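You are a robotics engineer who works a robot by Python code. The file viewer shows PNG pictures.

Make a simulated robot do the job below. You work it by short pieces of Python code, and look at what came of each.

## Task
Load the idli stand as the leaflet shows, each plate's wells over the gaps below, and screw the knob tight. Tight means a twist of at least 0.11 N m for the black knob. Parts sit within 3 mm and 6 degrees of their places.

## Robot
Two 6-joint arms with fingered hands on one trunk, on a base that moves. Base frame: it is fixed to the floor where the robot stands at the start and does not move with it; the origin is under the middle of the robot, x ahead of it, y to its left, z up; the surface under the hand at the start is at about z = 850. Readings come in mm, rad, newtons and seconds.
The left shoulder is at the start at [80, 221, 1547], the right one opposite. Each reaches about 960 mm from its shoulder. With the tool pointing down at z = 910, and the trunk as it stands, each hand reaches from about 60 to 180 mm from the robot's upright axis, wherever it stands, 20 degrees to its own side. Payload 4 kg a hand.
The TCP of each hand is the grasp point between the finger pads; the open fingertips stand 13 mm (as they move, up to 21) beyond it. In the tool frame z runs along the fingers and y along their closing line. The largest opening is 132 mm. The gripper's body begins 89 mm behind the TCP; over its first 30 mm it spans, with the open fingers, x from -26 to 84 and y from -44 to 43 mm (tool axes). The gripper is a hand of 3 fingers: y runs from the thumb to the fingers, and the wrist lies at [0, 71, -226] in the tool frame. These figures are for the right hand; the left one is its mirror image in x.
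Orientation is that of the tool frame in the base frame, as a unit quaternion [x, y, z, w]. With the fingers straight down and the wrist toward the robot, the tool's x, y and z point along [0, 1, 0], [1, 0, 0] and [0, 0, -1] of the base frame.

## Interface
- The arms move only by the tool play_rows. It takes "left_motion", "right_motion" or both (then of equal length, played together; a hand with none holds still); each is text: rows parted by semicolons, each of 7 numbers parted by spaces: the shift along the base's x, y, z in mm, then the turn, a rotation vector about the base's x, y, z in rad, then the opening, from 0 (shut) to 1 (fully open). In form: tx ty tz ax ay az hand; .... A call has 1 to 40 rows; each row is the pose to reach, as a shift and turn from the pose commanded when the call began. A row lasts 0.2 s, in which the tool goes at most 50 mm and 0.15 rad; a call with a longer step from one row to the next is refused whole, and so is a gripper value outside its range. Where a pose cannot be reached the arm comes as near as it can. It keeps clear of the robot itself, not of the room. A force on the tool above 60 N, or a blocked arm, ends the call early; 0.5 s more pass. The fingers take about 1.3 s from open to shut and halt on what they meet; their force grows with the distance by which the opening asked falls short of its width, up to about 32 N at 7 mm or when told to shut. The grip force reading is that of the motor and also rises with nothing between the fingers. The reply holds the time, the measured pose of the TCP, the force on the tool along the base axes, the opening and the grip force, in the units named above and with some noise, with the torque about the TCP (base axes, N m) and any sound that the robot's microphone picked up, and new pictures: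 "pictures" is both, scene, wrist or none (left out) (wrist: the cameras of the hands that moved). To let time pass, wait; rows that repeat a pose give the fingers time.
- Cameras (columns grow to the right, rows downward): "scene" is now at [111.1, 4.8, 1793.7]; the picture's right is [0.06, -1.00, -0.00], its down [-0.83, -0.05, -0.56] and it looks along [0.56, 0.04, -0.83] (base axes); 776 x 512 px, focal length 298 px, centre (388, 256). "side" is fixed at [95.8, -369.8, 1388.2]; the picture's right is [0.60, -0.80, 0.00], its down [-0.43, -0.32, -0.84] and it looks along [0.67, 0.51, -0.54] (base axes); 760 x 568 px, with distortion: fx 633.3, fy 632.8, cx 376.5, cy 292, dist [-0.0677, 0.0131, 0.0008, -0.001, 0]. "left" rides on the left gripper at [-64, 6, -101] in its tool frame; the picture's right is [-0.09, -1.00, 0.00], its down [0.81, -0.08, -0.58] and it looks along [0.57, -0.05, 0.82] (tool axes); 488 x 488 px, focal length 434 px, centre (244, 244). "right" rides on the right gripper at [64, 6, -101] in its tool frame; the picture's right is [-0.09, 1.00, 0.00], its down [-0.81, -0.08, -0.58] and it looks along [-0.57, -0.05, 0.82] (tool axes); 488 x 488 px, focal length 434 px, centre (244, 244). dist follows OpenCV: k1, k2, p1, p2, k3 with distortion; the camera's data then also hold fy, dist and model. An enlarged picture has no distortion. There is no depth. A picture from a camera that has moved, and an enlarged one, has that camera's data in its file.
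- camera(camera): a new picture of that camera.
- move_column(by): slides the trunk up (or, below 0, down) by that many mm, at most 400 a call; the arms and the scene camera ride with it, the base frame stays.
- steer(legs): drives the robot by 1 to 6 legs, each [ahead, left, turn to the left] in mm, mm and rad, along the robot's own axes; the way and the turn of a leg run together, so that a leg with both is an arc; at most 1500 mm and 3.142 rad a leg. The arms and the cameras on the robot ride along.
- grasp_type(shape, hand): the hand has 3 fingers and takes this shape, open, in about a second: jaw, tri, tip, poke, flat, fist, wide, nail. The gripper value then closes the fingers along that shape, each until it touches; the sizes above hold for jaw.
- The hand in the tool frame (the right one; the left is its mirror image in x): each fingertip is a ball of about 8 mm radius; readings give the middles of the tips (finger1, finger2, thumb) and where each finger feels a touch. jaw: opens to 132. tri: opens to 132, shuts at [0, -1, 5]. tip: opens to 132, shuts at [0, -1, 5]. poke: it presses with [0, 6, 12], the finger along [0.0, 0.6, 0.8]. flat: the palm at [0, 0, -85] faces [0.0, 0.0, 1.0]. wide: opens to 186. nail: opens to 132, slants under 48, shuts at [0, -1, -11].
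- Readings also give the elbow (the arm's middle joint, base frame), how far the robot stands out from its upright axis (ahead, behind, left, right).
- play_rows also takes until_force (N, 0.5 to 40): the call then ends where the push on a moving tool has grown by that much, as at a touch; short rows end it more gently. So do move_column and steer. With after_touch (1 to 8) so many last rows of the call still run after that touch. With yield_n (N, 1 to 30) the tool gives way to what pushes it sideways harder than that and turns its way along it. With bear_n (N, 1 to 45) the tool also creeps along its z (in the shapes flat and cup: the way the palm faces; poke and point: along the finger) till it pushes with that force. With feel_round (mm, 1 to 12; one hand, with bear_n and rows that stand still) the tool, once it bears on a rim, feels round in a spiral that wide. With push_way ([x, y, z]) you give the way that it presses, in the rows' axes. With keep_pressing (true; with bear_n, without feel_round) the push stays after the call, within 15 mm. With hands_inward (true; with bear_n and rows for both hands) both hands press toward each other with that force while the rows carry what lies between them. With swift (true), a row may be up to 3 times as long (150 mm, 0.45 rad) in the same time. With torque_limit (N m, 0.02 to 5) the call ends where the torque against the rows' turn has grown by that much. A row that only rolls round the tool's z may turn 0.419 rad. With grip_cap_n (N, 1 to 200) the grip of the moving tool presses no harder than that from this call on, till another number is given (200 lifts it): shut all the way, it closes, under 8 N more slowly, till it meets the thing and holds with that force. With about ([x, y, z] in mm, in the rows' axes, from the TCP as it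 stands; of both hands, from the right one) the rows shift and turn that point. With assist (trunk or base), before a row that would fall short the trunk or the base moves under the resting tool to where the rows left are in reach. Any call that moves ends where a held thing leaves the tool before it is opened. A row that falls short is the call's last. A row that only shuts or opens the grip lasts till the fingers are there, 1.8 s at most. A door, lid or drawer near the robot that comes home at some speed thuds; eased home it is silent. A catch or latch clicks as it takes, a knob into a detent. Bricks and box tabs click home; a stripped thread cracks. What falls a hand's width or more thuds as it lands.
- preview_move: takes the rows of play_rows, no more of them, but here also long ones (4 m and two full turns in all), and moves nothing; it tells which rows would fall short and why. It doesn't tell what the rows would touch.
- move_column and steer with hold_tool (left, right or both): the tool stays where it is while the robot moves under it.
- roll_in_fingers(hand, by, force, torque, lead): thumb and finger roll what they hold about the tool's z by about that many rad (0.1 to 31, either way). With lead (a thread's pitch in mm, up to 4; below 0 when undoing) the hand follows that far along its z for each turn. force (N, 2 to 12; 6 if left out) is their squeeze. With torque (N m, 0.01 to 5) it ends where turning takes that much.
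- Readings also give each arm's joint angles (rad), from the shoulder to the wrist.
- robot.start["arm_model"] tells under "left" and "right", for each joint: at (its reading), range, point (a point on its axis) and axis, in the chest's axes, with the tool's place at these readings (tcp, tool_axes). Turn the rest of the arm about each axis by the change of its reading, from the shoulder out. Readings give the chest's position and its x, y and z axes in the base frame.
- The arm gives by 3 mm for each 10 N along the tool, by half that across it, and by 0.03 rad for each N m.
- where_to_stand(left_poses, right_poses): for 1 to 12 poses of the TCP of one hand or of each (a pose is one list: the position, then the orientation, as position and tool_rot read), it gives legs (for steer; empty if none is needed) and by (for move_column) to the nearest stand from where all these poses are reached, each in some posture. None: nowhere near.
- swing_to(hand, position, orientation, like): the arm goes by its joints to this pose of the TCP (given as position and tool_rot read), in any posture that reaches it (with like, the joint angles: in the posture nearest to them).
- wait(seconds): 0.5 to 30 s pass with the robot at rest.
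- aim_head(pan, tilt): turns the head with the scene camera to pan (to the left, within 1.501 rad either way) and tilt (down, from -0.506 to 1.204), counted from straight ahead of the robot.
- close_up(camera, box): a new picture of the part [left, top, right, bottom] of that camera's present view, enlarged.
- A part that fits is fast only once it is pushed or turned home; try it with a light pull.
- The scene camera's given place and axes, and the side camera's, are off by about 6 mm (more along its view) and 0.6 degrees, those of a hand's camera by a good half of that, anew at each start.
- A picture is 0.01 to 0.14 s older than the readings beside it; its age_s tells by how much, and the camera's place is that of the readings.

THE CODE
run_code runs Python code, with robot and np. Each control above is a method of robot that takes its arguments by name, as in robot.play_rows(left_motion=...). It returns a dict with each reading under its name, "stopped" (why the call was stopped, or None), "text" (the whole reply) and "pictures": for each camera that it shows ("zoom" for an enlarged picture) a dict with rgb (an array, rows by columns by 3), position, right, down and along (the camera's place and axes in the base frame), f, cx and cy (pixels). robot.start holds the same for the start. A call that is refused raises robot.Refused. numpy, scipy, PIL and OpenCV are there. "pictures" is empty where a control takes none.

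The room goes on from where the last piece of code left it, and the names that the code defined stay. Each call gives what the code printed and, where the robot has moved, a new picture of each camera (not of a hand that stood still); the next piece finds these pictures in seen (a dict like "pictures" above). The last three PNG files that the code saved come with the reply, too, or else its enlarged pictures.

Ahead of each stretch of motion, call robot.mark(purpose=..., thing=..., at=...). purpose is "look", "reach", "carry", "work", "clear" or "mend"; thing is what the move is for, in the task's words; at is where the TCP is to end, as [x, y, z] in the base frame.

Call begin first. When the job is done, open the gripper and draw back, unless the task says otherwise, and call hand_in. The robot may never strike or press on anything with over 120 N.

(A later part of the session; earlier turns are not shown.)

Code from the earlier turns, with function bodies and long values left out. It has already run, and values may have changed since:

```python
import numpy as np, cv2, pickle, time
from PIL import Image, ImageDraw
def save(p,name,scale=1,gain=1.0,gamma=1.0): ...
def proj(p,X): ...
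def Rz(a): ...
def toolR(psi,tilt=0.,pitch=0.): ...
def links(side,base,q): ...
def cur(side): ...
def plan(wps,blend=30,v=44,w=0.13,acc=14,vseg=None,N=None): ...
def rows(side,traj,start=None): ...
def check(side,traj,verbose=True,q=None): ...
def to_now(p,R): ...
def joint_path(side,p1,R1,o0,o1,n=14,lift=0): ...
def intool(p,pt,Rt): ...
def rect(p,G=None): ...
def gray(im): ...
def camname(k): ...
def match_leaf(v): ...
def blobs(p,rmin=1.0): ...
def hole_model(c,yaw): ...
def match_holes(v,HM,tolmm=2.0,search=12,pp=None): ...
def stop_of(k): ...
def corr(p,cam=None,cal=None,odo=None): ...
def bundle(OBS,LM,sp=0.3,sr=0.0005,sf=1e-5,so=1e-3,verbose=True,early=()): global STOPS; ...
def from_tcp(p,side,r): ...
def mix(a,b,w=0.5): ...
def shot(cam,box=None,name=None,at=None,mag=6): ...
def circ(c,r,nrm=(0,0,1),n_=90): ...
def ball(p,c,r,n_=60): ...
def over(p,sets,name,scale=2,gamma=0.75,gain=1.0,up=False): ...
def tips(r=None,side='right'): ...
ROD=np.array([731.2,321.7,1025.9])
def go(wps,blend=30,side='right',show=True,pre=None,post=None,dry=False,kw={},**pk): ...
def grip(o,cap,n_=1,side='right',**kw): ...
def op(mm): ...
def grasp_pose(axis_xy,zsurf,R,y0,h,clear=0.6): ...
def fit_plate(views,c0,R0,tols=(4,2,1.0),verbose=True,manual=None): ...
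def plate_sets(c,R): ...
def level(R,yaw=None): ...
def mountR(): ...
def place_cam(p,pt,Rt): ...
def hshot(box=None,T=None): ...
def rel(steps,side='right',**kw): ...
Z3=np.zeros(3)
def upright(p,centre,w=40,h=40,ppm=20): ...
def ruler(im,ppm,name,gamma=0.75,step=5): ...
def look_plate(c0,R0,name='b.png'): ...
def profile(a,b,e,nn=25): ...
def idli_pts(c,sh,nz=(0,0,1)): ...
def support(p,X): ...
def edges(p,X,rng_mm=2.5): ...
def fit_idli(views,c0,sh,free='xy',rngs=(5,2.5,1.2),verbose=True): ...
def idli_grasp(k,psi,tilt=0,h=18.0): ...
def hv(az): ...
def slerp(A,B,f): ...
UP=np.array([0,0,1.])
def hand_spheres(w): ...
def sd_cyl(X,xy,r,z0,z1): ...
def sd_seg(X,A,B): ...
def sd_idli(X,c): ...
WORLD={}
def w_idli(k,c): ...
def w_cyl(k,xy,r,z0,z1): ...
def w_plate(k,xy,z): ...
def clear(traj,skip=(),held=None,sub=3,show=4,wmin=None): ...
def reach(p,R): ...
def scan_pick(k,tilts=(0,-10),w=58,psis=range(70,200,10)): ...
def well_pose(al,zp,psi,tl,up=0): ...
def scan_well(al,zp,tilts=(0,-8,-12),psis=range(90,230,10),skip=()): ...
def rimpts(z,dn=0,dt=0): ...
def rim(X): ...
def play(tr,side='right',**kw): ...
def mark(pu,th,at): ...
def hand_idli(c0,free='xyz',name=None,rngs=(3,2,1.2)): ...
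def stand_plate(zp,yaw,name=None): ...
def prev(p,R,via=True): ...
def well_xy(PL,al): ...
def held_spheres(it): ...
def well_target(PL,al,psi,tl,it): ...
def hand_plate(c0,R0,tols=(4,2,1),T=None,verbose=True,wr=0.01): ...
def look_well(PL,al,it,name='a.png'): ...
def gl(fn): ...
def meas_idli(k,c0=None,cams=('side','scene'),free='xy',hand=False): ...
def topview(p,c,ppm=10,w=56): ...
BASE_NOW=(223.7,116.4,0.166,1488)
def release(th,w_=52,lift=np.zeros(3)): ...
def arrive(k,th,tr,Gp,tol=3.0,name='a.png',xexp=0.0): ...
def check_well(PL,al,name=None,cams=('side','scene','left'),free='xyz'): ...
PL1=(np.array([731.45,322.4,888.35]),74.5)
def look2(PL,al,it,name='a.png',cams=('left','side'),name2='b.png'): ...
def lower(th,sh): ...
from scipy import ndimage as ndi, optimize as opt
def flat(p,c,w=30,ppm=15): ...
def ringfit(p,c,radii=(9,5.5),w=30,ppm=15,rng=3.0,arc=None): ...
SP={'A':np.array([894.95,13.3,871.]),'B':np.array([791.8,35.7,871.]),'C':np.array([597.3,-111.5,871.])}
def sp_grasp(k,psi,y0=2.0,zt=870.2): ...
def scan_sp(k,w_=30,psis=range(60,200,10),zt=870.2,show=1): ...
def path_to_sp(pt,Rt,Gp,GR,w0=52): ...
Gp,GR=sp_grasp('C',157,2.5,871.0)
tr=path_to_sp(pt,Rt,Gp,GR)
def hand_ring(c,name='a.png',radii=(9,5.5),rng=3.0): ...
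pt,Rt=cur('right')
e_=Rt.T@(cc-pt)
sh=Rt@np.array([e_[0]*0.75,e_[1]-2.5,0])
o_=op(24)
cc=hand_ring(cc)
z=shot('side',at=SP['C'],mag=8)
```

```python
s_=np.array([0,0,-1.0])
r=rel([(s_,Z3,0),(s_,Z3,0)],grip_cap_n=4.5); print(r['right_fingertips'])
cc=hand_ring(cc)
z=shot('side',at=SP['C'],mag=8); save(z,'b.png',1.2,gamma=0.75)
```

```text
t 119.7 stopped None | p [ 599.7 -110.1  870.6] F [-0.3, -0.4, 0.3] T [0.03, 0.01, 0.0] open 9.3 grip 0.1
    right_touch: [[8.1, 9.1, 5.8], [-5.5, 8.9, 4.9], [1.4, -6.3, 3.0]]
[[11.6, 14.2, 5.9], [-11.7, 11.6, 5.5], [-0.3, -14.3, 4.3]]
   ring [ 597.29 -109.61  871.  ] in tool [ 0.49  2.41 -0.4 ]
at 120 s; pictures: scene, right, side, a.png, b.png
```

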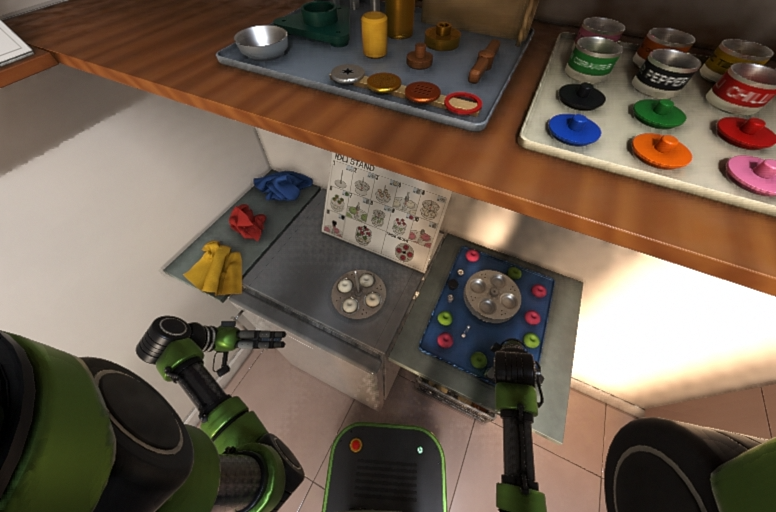

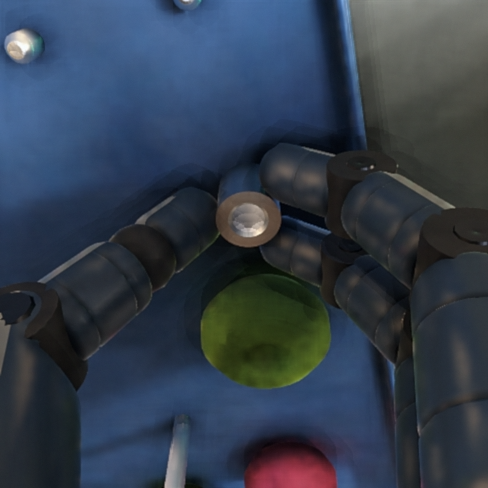

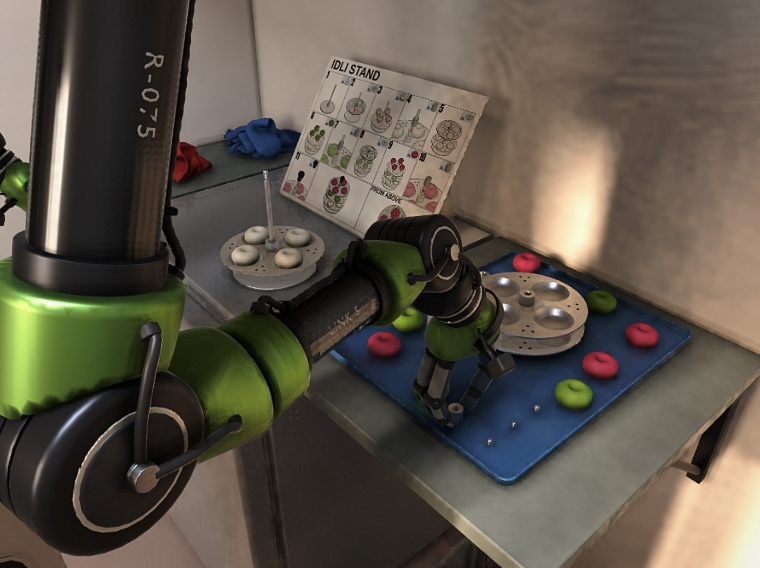

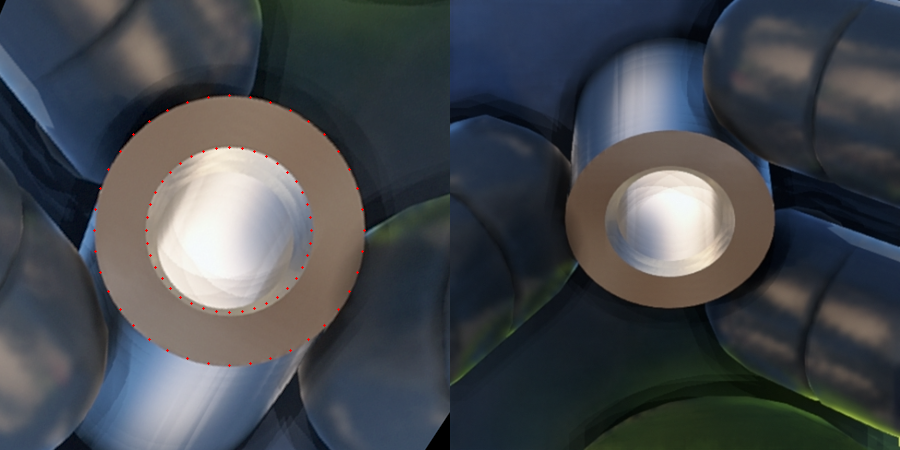

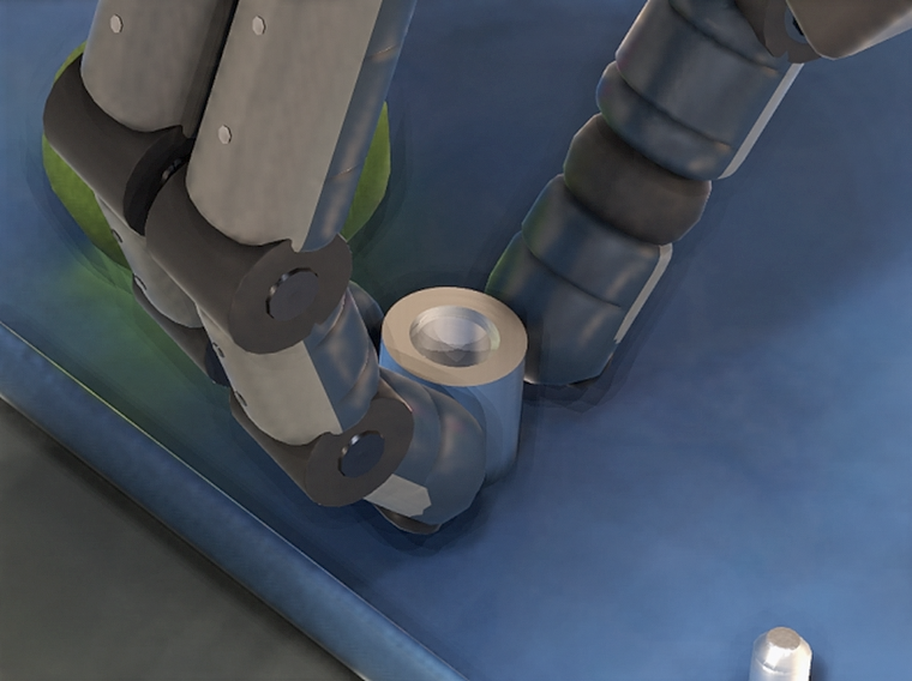

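```python
r=grip(0,4.5)
def pj(p,X):
    X=np.atleast_2d(X); d_=X-p['position']; zz=d_@p['along']
    return np.stack([p['cx']+p['f']*(d_@p['right'])/zz,p['cy']+p['f']*(d_@p['down'])/zz],1)
h=hshot([180,140,320,280]); print(pj(h,cc),proj(h,np.array([cc])))
def frame_n(nx,ny):
    nz=np.array([nx,ny,1.]); nz/=np.linalg.norm(nz); a=np.cross([0,1.,0],nz); a/=np.linalg.norm(a); return a,np.cross(nz,a),nz
def cyl_curves(p,x,parts):
    """parts: ('ring',r,dz,which) which: all|near|far ; ('side',r,dz0,dz1). returns list of 3d polylines"""
    c=x[:3]; a,b,nz=frame_n(x[3]/20,x[4]/20); v_=p['position']-c; az=np.arctan2(v_@b,v_@a); out=[]
    for q in parts:
        if q[0]=='ring':
            an={'all':np.linspace(0,2*np.pi,49),'near':az+np.linspace(-1.35,1.35,21),'far':az+np.pi+np.linspace(-1.35,1.35,21)}[q[3]]
            out.append(c+q[2]*nz+q[1]*(np.cos(an)[:,None]*a+np.sin(an)[:,None]*b))
        else:
            dh=np.hypot(v_@a,v_@b); t_=np.arccos(q[1]/dh)
            for s in (1,-1): out.append(c+q[1]*(np.cos(az+s*t_)*a+np.sin(az+s*t_)*b)+np.linspace(q[2],q[3],12)[:,None]*nz)
    return out
def fit_cyl(views,c0,parts,n0=(0,0),free=(0,1,2,3,4),rngs=(1.5,0.8,0.4),name=None,verbose=True,prior=0.02):
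    x=np.r_[c0,np.array(n0)*20.]; x00=x.copy(); free=list(free)
    Gs=[cv2.GaussianBlur(np.asarray(p['rgb']).astype(np.float32),(0,0),1.2) for p in views]
    for rg in rngs:
        obs=[]
        for p,g in zip(views,Gs):
            ppm=p['f']/((x[:3]-p['position'])@p['along']); U=[];N_=[]
            for cv_ in cyl_curves(p,x,parts):
                u=pj(p,cv_); tg=np.gradient(u,axis=0); nn=np.stack([tg[:,1],-tg[:,0]],1); nn/=np.linalg.norm(nn,axis=1)[:,None]+1e-9; U.append(u); N_.append(nn)
            U=np.vstack(U); N_=np.vstack(N_); s=np.arange(-rg*ppm,rg*ppm+.01,0.25)
            pts=U[:,None]+s[None,:,None]*N_[:,None]-0.5
            val=np.stack([ndi.map_coordinates(g[...,k],[pts[...,1],pts[...,0]],order=1,mode='nearest') for k in range(3)],-1)
            e=np.linalg.norm(np.gradient(val,axis=1),axis=2)*4; e2=e*(1-0.3*(s/s.max())**2); j=e2.argmax(1); st=e[np.arange(len(j)),j]
            ok=(j>0)&(j<len(s)-1)&(st>1.5); obs.append((U+s[j][:,None]*N_,N_,ok,ppm,np.minimum(st/6,1)))
        def res(y):
            xx=x.copy(); xx[free]=y; o=[]
            for p,(Q,N_,ok,ppm,wt) in zip(views,obs):
                U=np.vstack([pj(p,cv_) for cv_ in cyl_curves(p,xx,parts)]); o.append((((U-Q)*N_).sum(1)/ppm*wt)[ok])
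            return np.concatenate(o+[prior*(xx-x00)])
        sol=opt.least_squares(res,x[free],loss='cauchy',f_scale=rg/8); x[free]=sol.x
    rr=np.abs(sol.fun[:-5])
    if verbose: print('   cyl',x[:3],'tilt deg',x[3:]/20*57.3,'inl',(rr<0.12).sum(),'of',len(rr),'med %.3f'%np.median(rr))
    if name:
        ims=[]
        for p in views:
            I=Image.fromarray(np.clip(255*(np.asarray(p['rgb'])/255.)**0.7,0,255).astype(np.uint8)); k_=700/I.size[1]; I=I.resize((int(I.size[0]*k_),700),Image.BICUBIC); d_=ImageDraw.Draw(I)
            for cv_ in cyl_curves(p,x,parts):
                for u,v in pj(p,cv_)*k_: d_.ellipse([u-1,v-1,u+1,v+1],fill='red')
            ims.append(np.asarray(I))
        Image.fromarray(np.hstack(ims)).save(name)
    return x[:3],frame_n(x[3]/20,x[4]/20)[2]
SPP=[('ring',9,0,'all'),('ring',5.6,0,'all'),('ring',9,-18,'near'),('side',9,-1,-17)]
def hand_sp(c0,name='a.png',**kw):
    z=hshot([180,140,320,280]); c,nz=fit_cyl([z],c0,SPP,name=name,**kw); pt,Rt=cur('right'); print('   top in tool',Rt.T@(c-pt),'bottom',Rt.T@(c-18*nz-pt)); return c,nz
c,nz=hand_sp(cc); c,nz=hand_sp(cc,None,free=(0,1,2))
```

```text
t 120.6 stopped None | p [ 599.6 -110.2  870.4] F [0.3, 0.3, 0.0] T [-0.01, 0.01, 0.03] open 8.3 grip 3.1
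    left_mean force: [0.15, 0.04, 0.37]
    right_mean force: [-0.25, -0.22, 0.02]
    right_touch: [[8.6, 8.0, 5.2], [-5.1, 3.3, 3.7], [2.5, -6.7, 4.8]]
   tips [[12.4, 12.9, 5.5], [-12.2, 6.1, 3.7], [-0.3, -14.3, 4.3]]
[[238.3  283.36]] [[238.3  283.36]]
   cyl [ 597.98 -108.5   869.53] tilt deg [ 1.67 12.  ] inl 57 of 100 med 0.089
   top in tool [-0.94  2.15  0.87] bottom [ 2.66  1.19 18.48]
   cyl [ 596.76 -112.41  871.31] tilt deg [0. 0.] inl 99 of 132 med 0.045
   top in tool [ 3.14  1.76 -0.91] bottom [ 3.14  1.76 17.09]
at 121 s; pictures: scene, side, a.png
```

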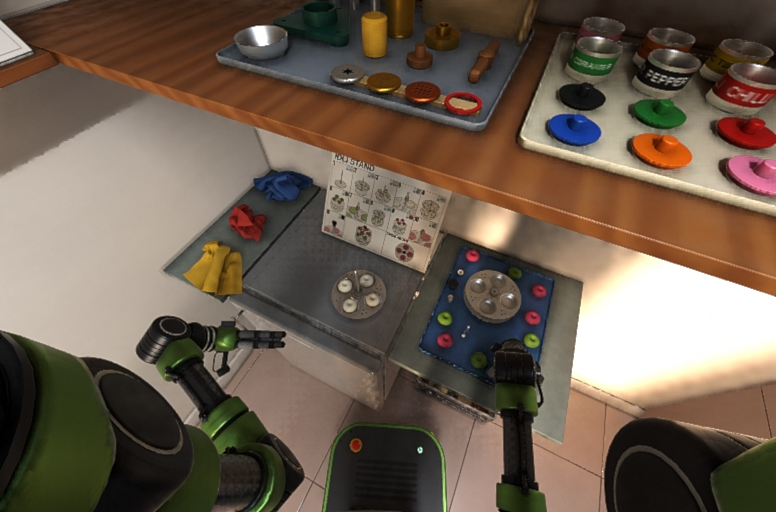

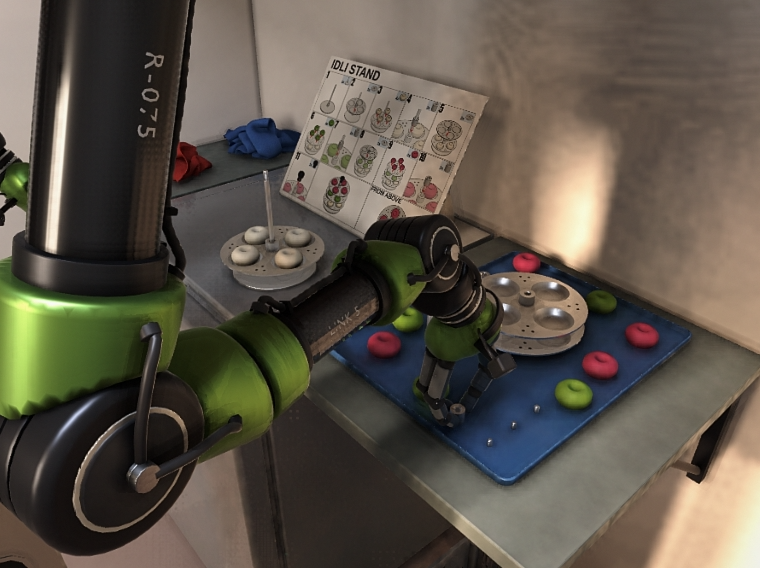

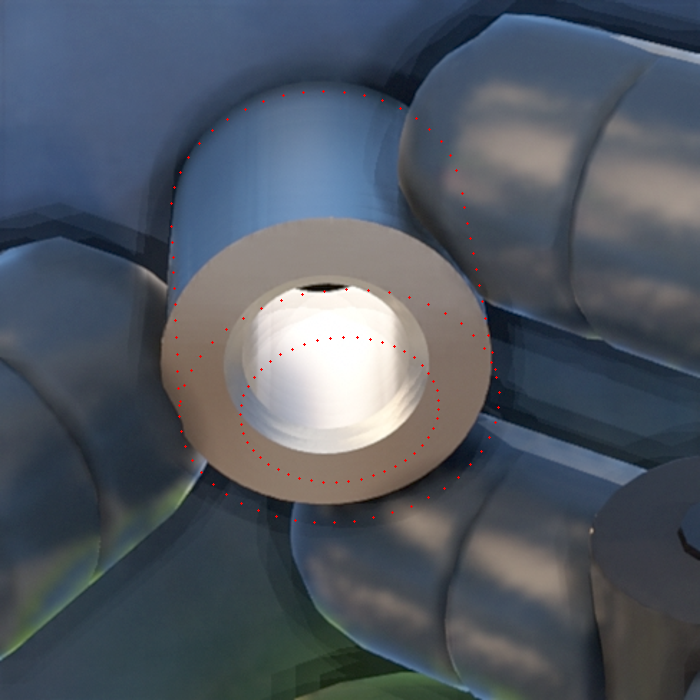

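```python
c,nz=hand_sp(c,'a.png')
sd=shot('side',at=SP['C'],mag=14); c_s,nz_s=fit_cyl([sd],np.array([596.5,-114.3,871.]),SPP,name='b.png',rngs=(2.5,1.5,0.8,0.4))
pt,Rt=cur('right'); print(Rt.T@nz*57.3, Rt.T@nz_s*57.3)
```

```text
cyl [ 596.79 -112.32  871.08] tilt deg [-1.59 -0.72] inl 112 of 133 med 0.014
   top in tool [ 3.04  1.77 -0.68] bottom [ 2.64  1.4  17.31]
   cyl [ 598.21 -113.55  870.48] tilt deg [-1.55 -0.4 ] inl 118 of 128 med 0.013
[  1.28   1.19 -57.27] [  0.97   1.27 -57.28]
at 121 s; pictures: a.png, b.png
```

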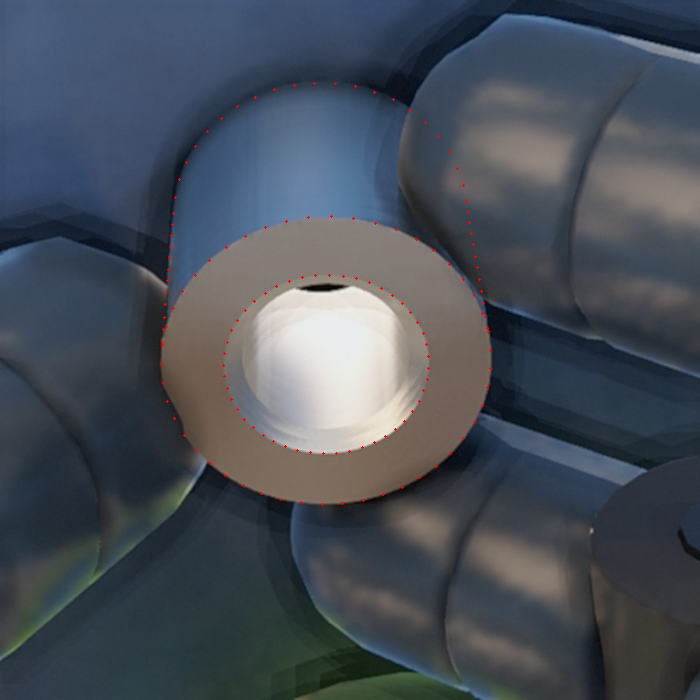

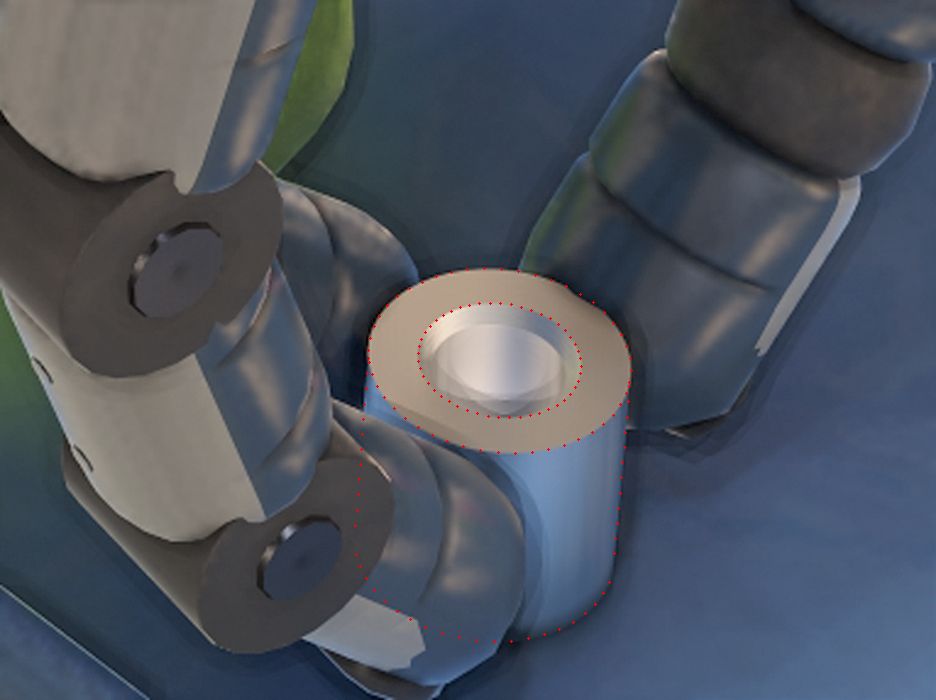

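```python
WORLD.pop('spC',None)
pt,Rt=cur('right'); bt=Rt.T@(c-18*nz-pt); nt=Rt.T@nz
def over_rod(psi,bt,nt,gap=8):
    R=toolR(psi); Q=level(np.c_[np.zeros((3,2)),R@nt]); R=Q@R
    return ROD+UP*gap-R@bt,R
Tp,TR=over_rod(150,bt,nt); print(Tp)
HS=np.array([np.r_[bt+nt*9,12]])
wps=[(pt,Rt,0),(pt+UP*60,Rt,0),(Tp+hv(253)*150+UP*8,TR,0),(Tp+hv(253)*25+UP*8,TR,0),(Tp,TR,0)]
tr=plan(wps,blend=[(35,70),(80,60),14],vseg=[30,44,40,16])
for p,R,o in tr: print(p)
clear(tr[2:],skip=('floor',),held=HS)
mark('carry','spacer',np.r_[Tp[:2],943])
r=play(tr); print(r['right_fingertips'])
pt,Rt=cur('right'); c,nz=hand_sp(pt+Rt@(bt+18*nt),'a.png',n0=(Rt@nt)[:2])
z=shot('left',at=ROD,mag=6); im,rtL=upright(z,ROD+UP*5,50,44); ruler(im,20,'b.png')
z=shot('side',at=ROD,mag=12); im,rtS=upright(z,ROD+UP*5,50,44); ruler(im,20,'c.png'); print(rtL,rtS)
```

```text
[ 734.23  323.45 1051.11]
[ 599.6  -110.2   879.18]
[ 599.73 -109.78  901.12]
[603.57 -97.51 925.6 ]
[610.53 -75.26 943.77]
[620.61 -43.04 960.19]
[632.54  -4.9  977.1 ]
[644.47  33.23 994.02]
[ 656.39   71.36 1010.93]
[ 668.32  109.5  1027.84]
[ 680.41  148.23 1043.01]
[ 691.78  184.9  1053.19]
[ 703.27  222.21 1058.58]
[ 714.51  258.92 1059.11]
[ 722.5   285.06 1059.11]
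[ 727.33  300.87 1057.79]
[ 731.79  315.45 1053.79]
[ 734.23  323.45 1051.11]
   clear: rod-held 4.9 @14.0; G2-held 33.0 @0.0; tall-thnail 47.7 @2.7; rim-held 51.5 @0.0
right 17 rows; max err 0.0 min margin 0.14 max dq 0.13 min elbow 1.34 end q [-0.75  0.58  0.    1.34 -0.69 -1.78 -1.91]
t 125.3 stopped None | p [ 735.2  321.6 1049.2] F [0.7, -0.4, 0.0] T [-0.01, 0.02, 0.02] open 7.6 grip 4.7
    right_touch: [[9.6, 8.0, 5.2], [-5.0, 3.0, 4.2], [2.8, -6.7, 3.3]]
   off [ 0.97 -1.85 -1.91] [-2.79  3.36  2.78]
[[12.4, 12.9, 5.5], [-12.2, 6.1, 3.7], [0.3, -12.9, 4.4]]
   cyl [ 732.11  319.76 1049.82] tilt deg [0.43 0.44] inl 115 of 127 med 0.012
   top in tool [ 3.15  1.78 -0.5 ] bottom [ 2.86  1.42 17.5 ]
[-0.56 -0.83  0.  ] [ 0.74 -0.68  0.  ]
at 125 s; pictures: scene, right, side, a.png, b.png, c.png
```

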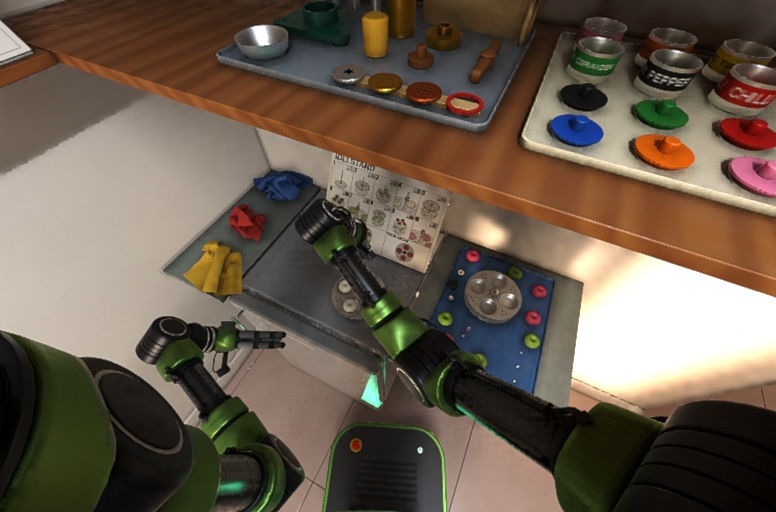

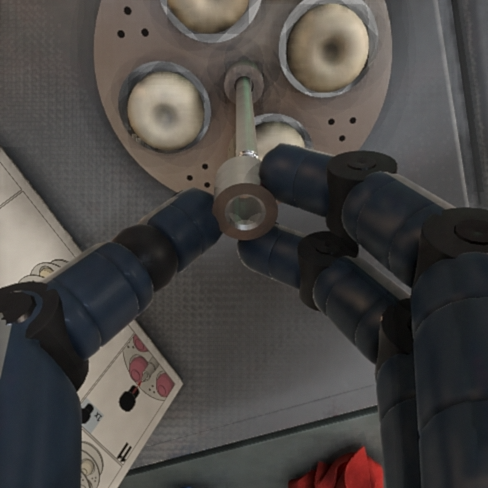

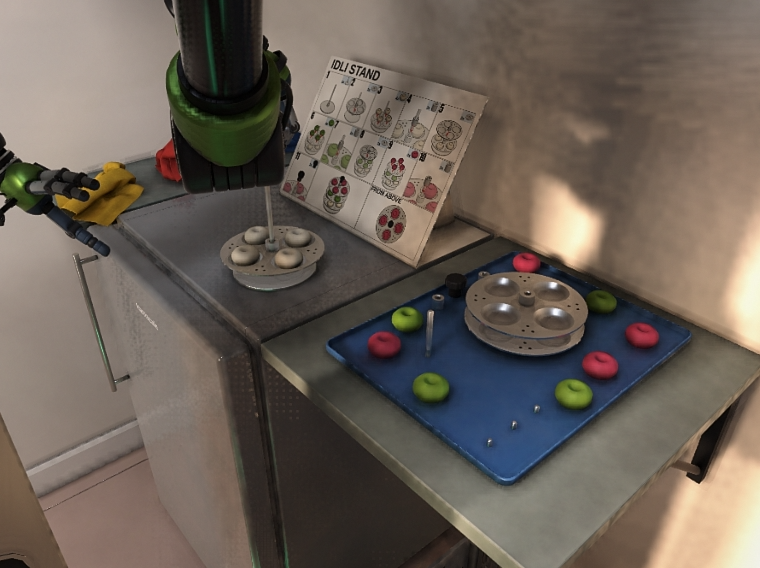

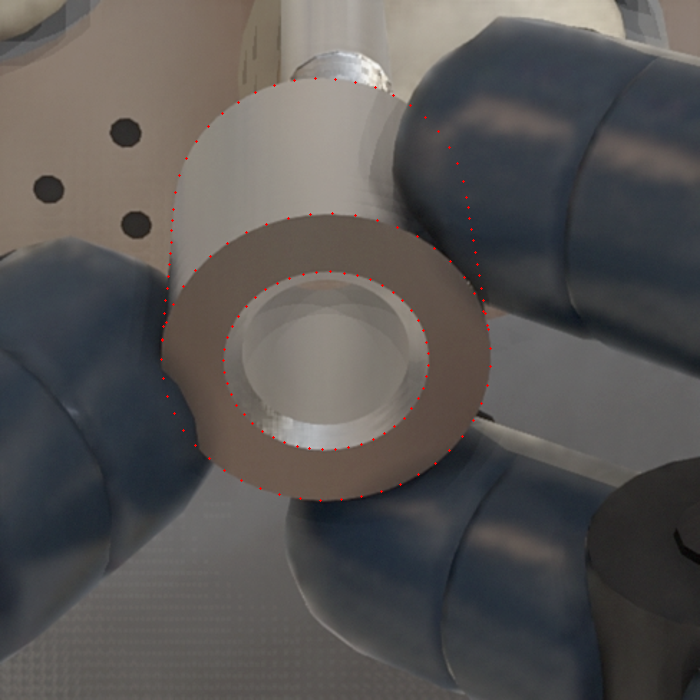

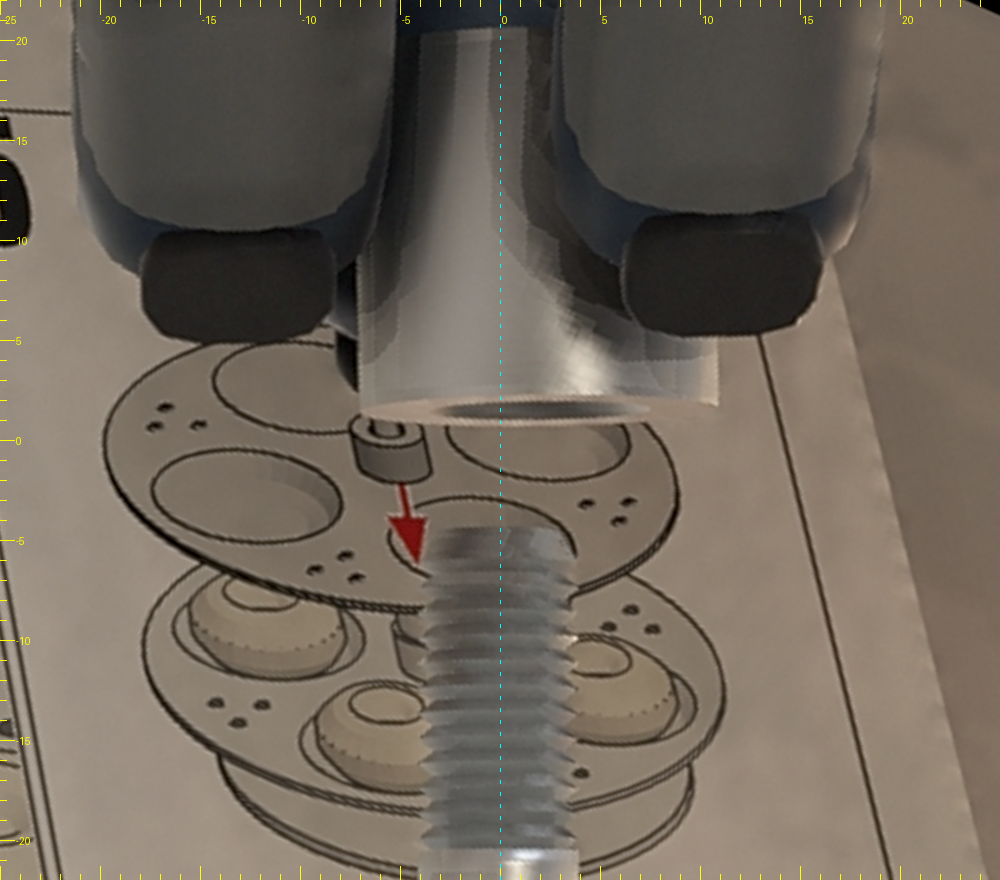

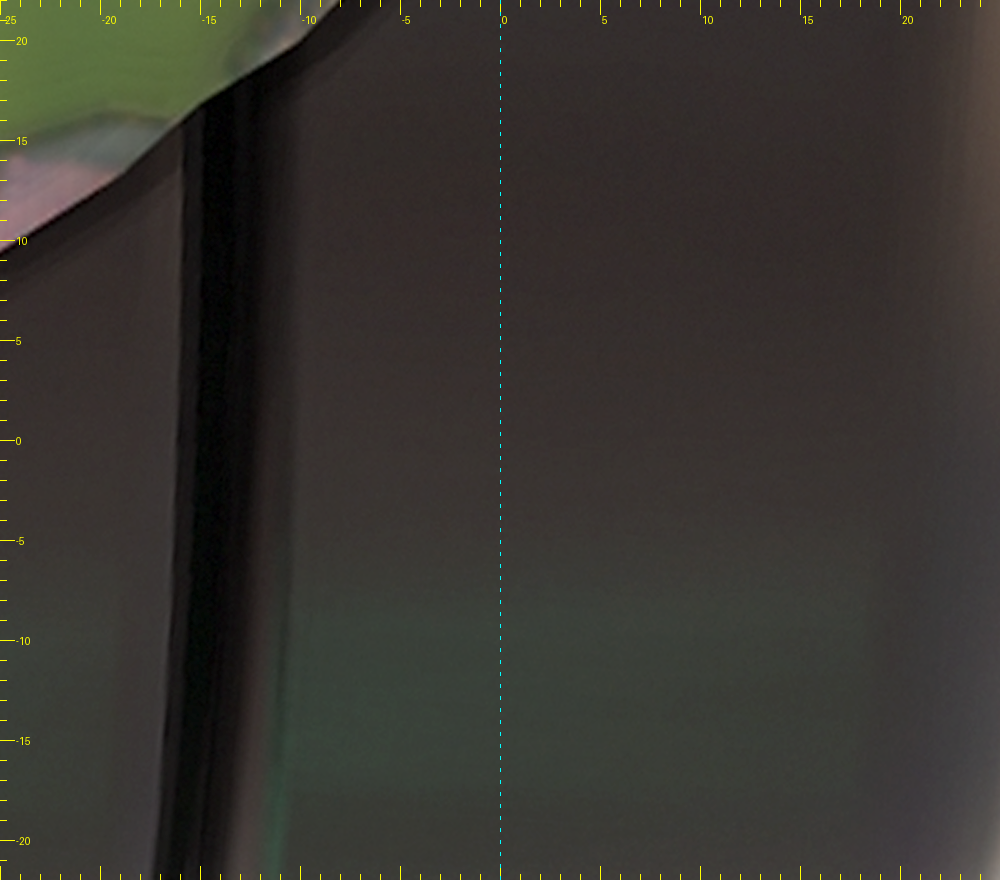

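```python
def hand_rod(name=None,z0=-60,z1=-22):
    z=hshot([190,60,310,180]); c_,n_=fit_cyl([z],ROD.copy(),[('side',4,z0,z1)],free=(0,1),rngs=(3.5,1.5,0.6),name=name,verbose=False,prior=0.05)
    v_=ROD-z['position']; v_[2]=0; v_/=np.linalg.norm(v_); lat=np.array([-v_[1],v_[0],0]); return c_,lat
rc,lat=hand_rod('a.png'); bot=c-18*nz
print('rod',rc,'lat',lat,'rod - bottom',(rc-bot)@lat)
ch,Rh=hand_plate(PL1[0],Rz(np.deg2rad(PL1[1])),wr=1.0)
def solve2(a1,b1,a2,b2): return np.r_[np.linalg.solve(np.array([a1[:2],a2[:2]]),[b1,b2]),0]
dd=solve2(lat,(rc-bot)@lat,rtL,-2.0); print(dd,'by plate',ch-bot)
```

```text
rod [ 731.59  322.1  1025.9 ] lat [-0.85  0.52  0.  ] rod - bottom 1.6192587670872622
plate c [731.23 323.   888.23] normal(deg) [0.1  0.04] wells at 74.6 n [6, 3, 0, 0, 0] rms 0.03
[-0.3   2.62  0.  ] by plate [  -0.75    3.38 -143.59]
at 125 s; pictures: a.png
```

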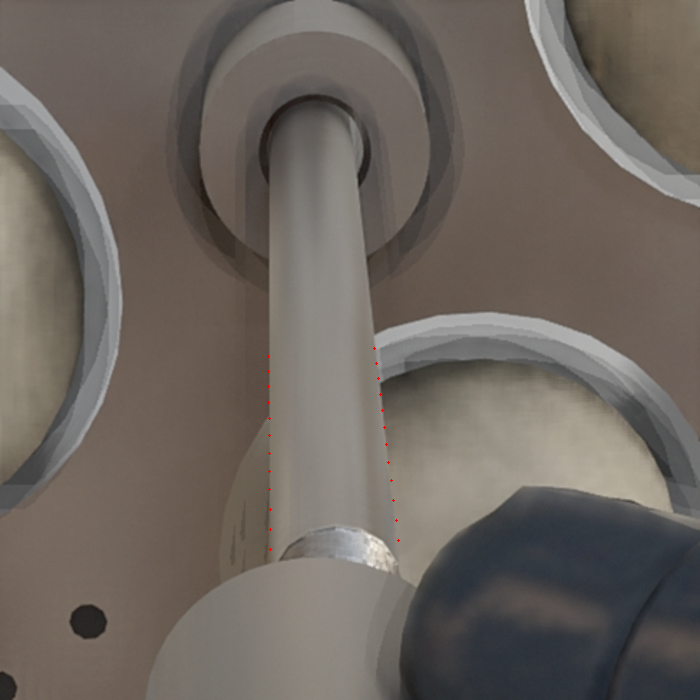

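```python
s_=np.array([-0.3,2.3,-2.8])
r=rel([(s_*[1,1,0.5],Z3,0),(s_,Z3,0)])
def look_sp(c,nz,pt0,Rt0):
    pt,Rt=cur('right'); c,nz=hand_sp(pt+Rt@(Rt0.T@(c-pt0)),None,n0=nz[:2]); rc,lat=hand_rod(); bot=c-18*nz
    print('   hand lat',lat,'rod - bottom %.2f'%((rc-bot)@lat))
    z=shot('left',at=ROD,mag=6); im,rtL=upright(z,ROD+UP*5,50,44); ruler(im,20,'b.png'); return c,nz,lat,(rc-bot)@lat
c,nz,lat,e_=look_sp(c,nz,pt,Rt); pt,Rt=cur('right')
```

```text
t 126.0 stopped None | p [ 733.9  324.7 1048.4] F [-0.6, 0.1, 0.1] T [0.02, -0.03, 0.0] open 7.6 grip 4.8
    right_touch: [[8.9, 7.7, 5.2], [-4.8, 2.6, 4.3], [3.4, -7.2, 4.2]]
   cyl [ 730.81  322.86 1049.01] tilt deg [0.28 0.51] inl 116 of 128 med 0.012
   top in tool [ 3.15  1.78 -0.49] bottom [ 2.87  1.42 17.5 ]
   hand lat [-0.83  0.56  0.  ] rod - bottom -0.34
at 126 s; pictures: scene, side, b.png
```

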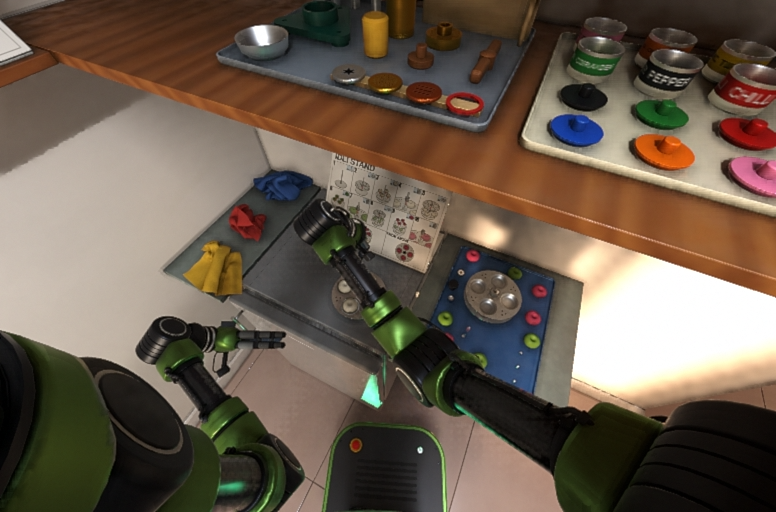

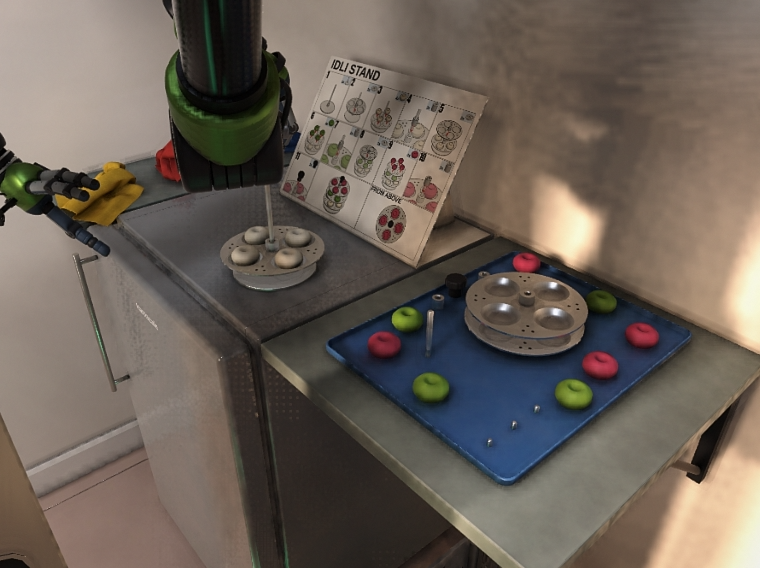

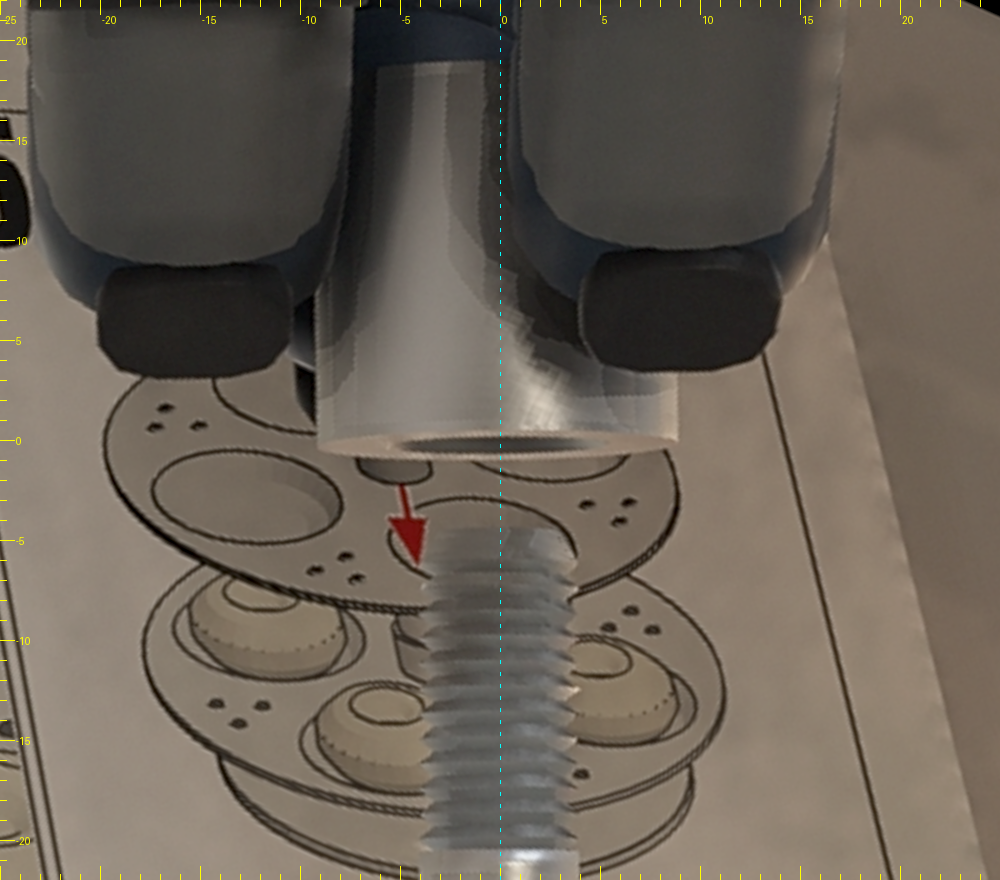

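```python
dz=1025.9-80-pt[2]; print(dz)
mark('carry','spacer',pt+UP*dz)
zs=np.r_[-3,-6,-10,np.linspace(-15,dz,12)]
r=rel([(np.array([0.15,-0.1,z_]),Z3,0) for z_ in zs],until_force=2.5)
pt,Rt=cur('right')
z=shot('left',at=np.r_[ROD[:2],970],mag=2.2); im,rtL=upright(z,np.r_[ROD[:2],970],120,170); ruler(im,6,'b.png',step=10)
```

```text
-102.5
t 130.8 stopped None | p [734.8 325.6 946.7] F [0.2, -0.9, 0.3] T [0.01, -0.01, 0.0] open 8.5 grip 5.0
    right_touch: [[9.1, 7.9, 5.0], [-5.4, 3.0, 4.0], [3.2, -7.3, 4.2]]
at 131 s; pictures: scene, right, side
```

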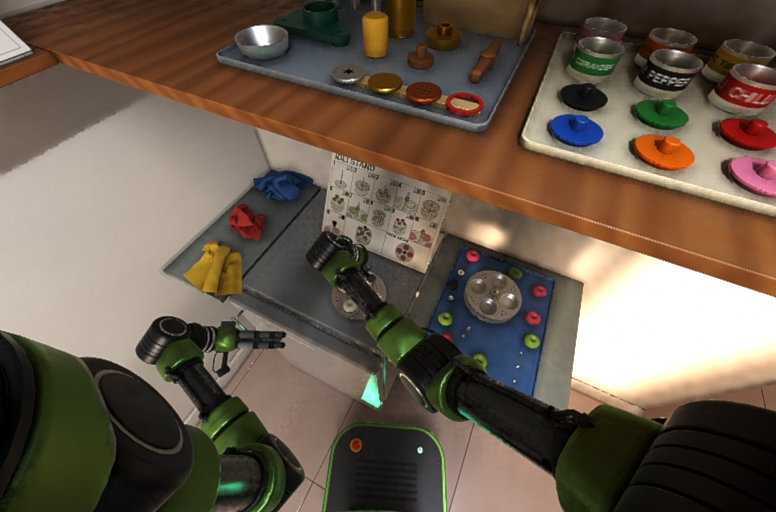

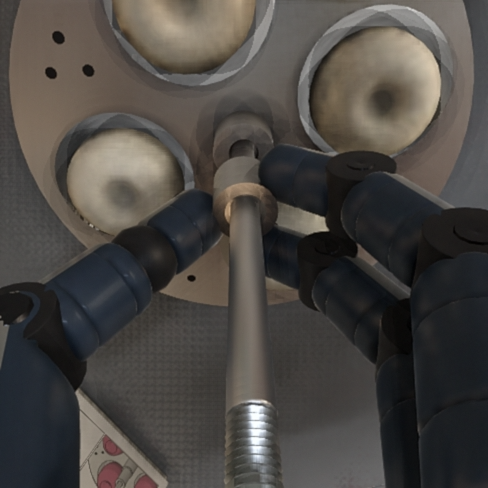

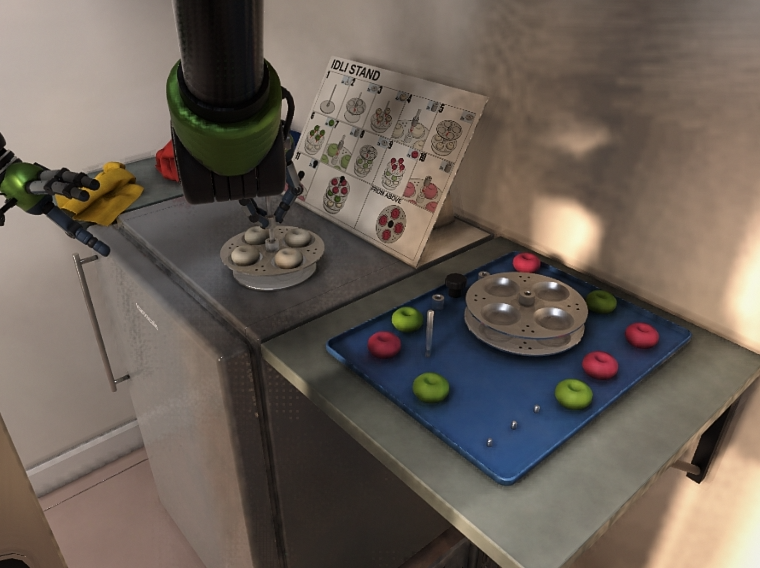

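```python
z=shot('left',at=np.r_[ROD[:2],970],mag=2.2); im,rtL=upright(z,np.r_[ROD[:2],970],120,170,6); ruler(im,6,'b.png',step=10)
c0=np.array([824.4,-90.6,894.6]); vs=[shot('scene',at=c0,mag=6),shot('side',at=c0,mag=4.5)]
cS,RS=fit_plate(vs,c0,Rz(np.deg2rad(72.4)),tols=(5,2,1))
over(vs[1],plate_sets(cS,RS),'a.png',1.3)
```

```text
plate c [824.86 -90.47 894.44] normal(deg) [0.   0.05] wells at 72.4 n [12, 12] rms 0.04
at 131 s; pictures: b.png, a.png
```

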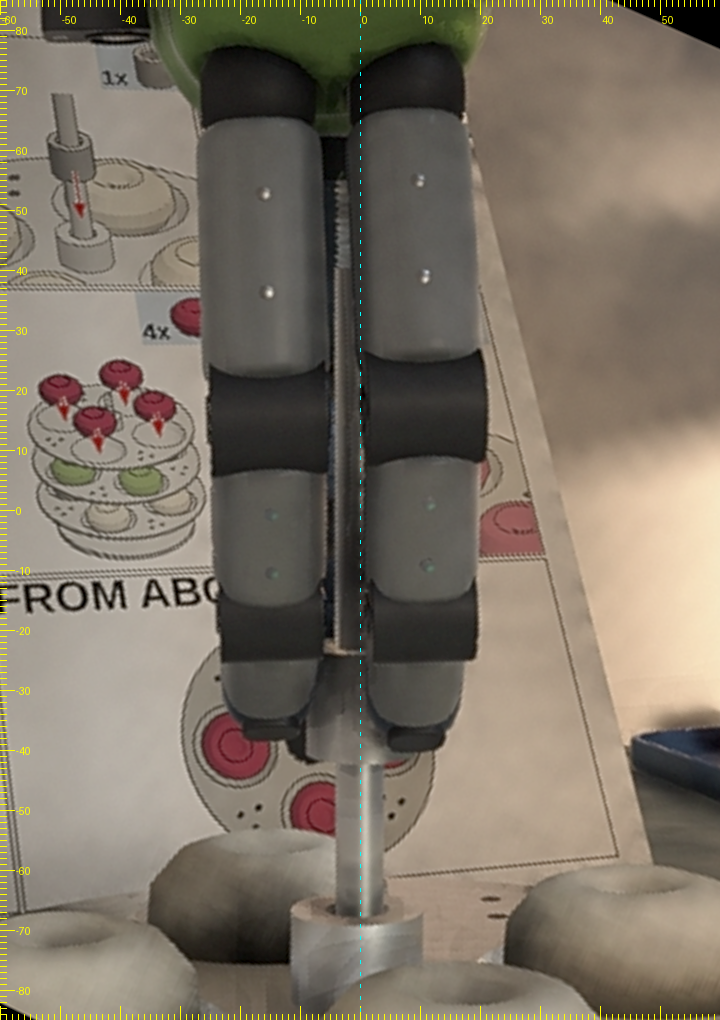

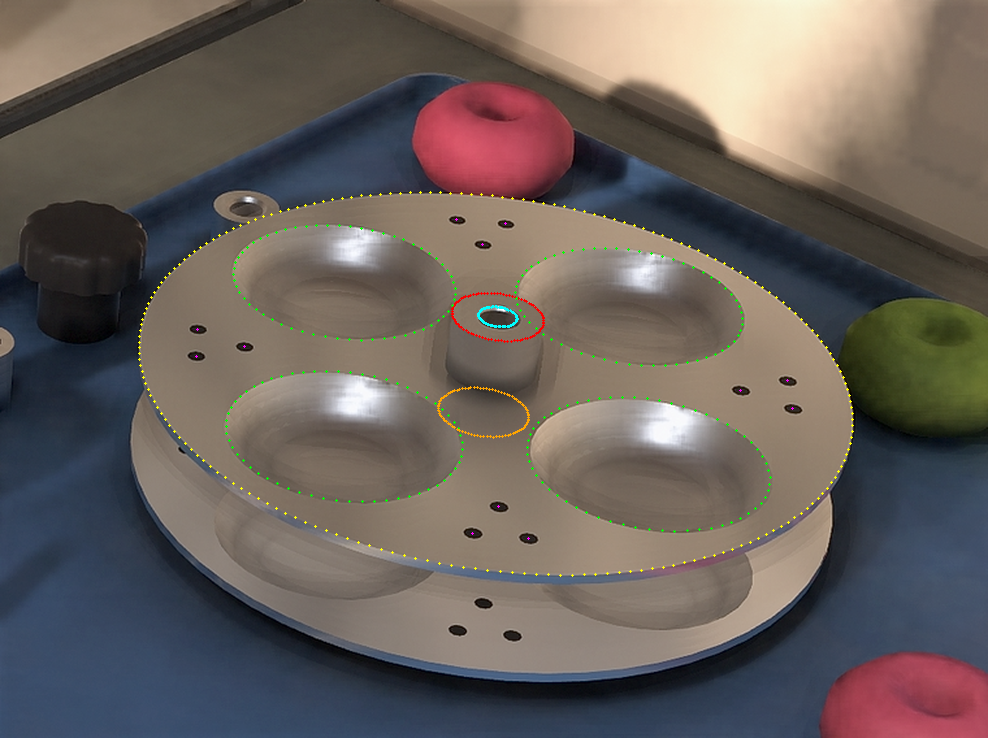

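```python
w_cyl('S1',ROD[:2],9,903,921.2)
pt,Rt=cur('right')
def hub_grasp(cS,psi,y0=1.8,dz=1.2):
    R=toolR(psi); return np.r_[cS[:2]-(R@np.array([0,y0,0]))[:2],cS[2]+15+dz],R
Gp,GR=hub_grasp(cS,103)
def leave_rod(pt,Rt,Gp,GR,o0,o1,zt=975,hov=22):
    ax=Rt[:,0]*[1,1,0]
    wps=[(pt,Rt,op(o0)),(pt+ax*48+UP*10,Rt,op(o0)),(np.r_[(pt+ax*60+hv(280)*90)[:2],max(zt,pt[2]+12)],slerp(Rt,GR,0.25),op(o0)),(Gp+UP*(hov+45)+hv(105)*25,GR,op(o1)),(Gp+UP*hov,GR,op(o1))]
    return plan(wps,blend=[(20,30),50,(80,35)],vseg=[26,44,44,24])
tr=leave_rod(pt,Rt,Gp,GR,30,30)
for p,R,o in tr: print(p)
clear([(pt,Rt,op(30))]+tr,skip=('floor',),show=6); o=check('right',tr)
```

```text
[730.45 318.01 948.52]
[719.64 299.05 953.07]
[713.4  274.57 958.31]
[715.13 240.96 964.65]
[721.1  198.36 971.43]
[732.28 156.16 974.99]
[747.68 115.15 975.73]
[763.54  74.29 976.15]
[779.4   33.43 976.58]
[794.69  -6.01 976.76]
[805.5  -34.31 974.3 ]
[813.6  -56.11 968.9 ]
[820.56 -75.91 957.74]
[824.14 -88.03 940.45]
[825.27 -92.22 932.64]
   clear: rod-body 6.8 @0.0; stackAhub-f1tip 14.3 @15.0; S1-f1tip 17.5 @0.0; stackA-thnail 22.5 @15.0; I1a-thnail 28.6 @0.0; I1c-f1nail 31.6 @0.0
right 15 rows; max err 0.0 min margin 0.22 max dq 0.12 min elbow 1.15 end q [ 0.03  0.27  0.    1.47 -0.7  -1.64 -1.75]
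at 131 s; pictures: none, as the robot has not moved
```

```python
r=release('spacer',30)
print([l for l in r['text'].split('\n') if 'sound' in l or 'heard' in l])
z=shot('left',at=np.r_[ROD[:2],915],mag=5); im,rtL=upright(z,np.r_[ROD[:2],915],50,50,16); ruler(im,16,'b.png')
```

```text
t 132.1 stopped None | p [734.7 325.6 946.6] F [0.1, -0.6, -0.5] T [0.0, 0.05, 0.01] open 30.1 grip 0.1
    left_mean force: [0.0, 0.16, 0.09]
    right_mean force: [0.02, 0.19, -0.09]
[]
at 132 s; pictures: scene, right, side, b.png
```

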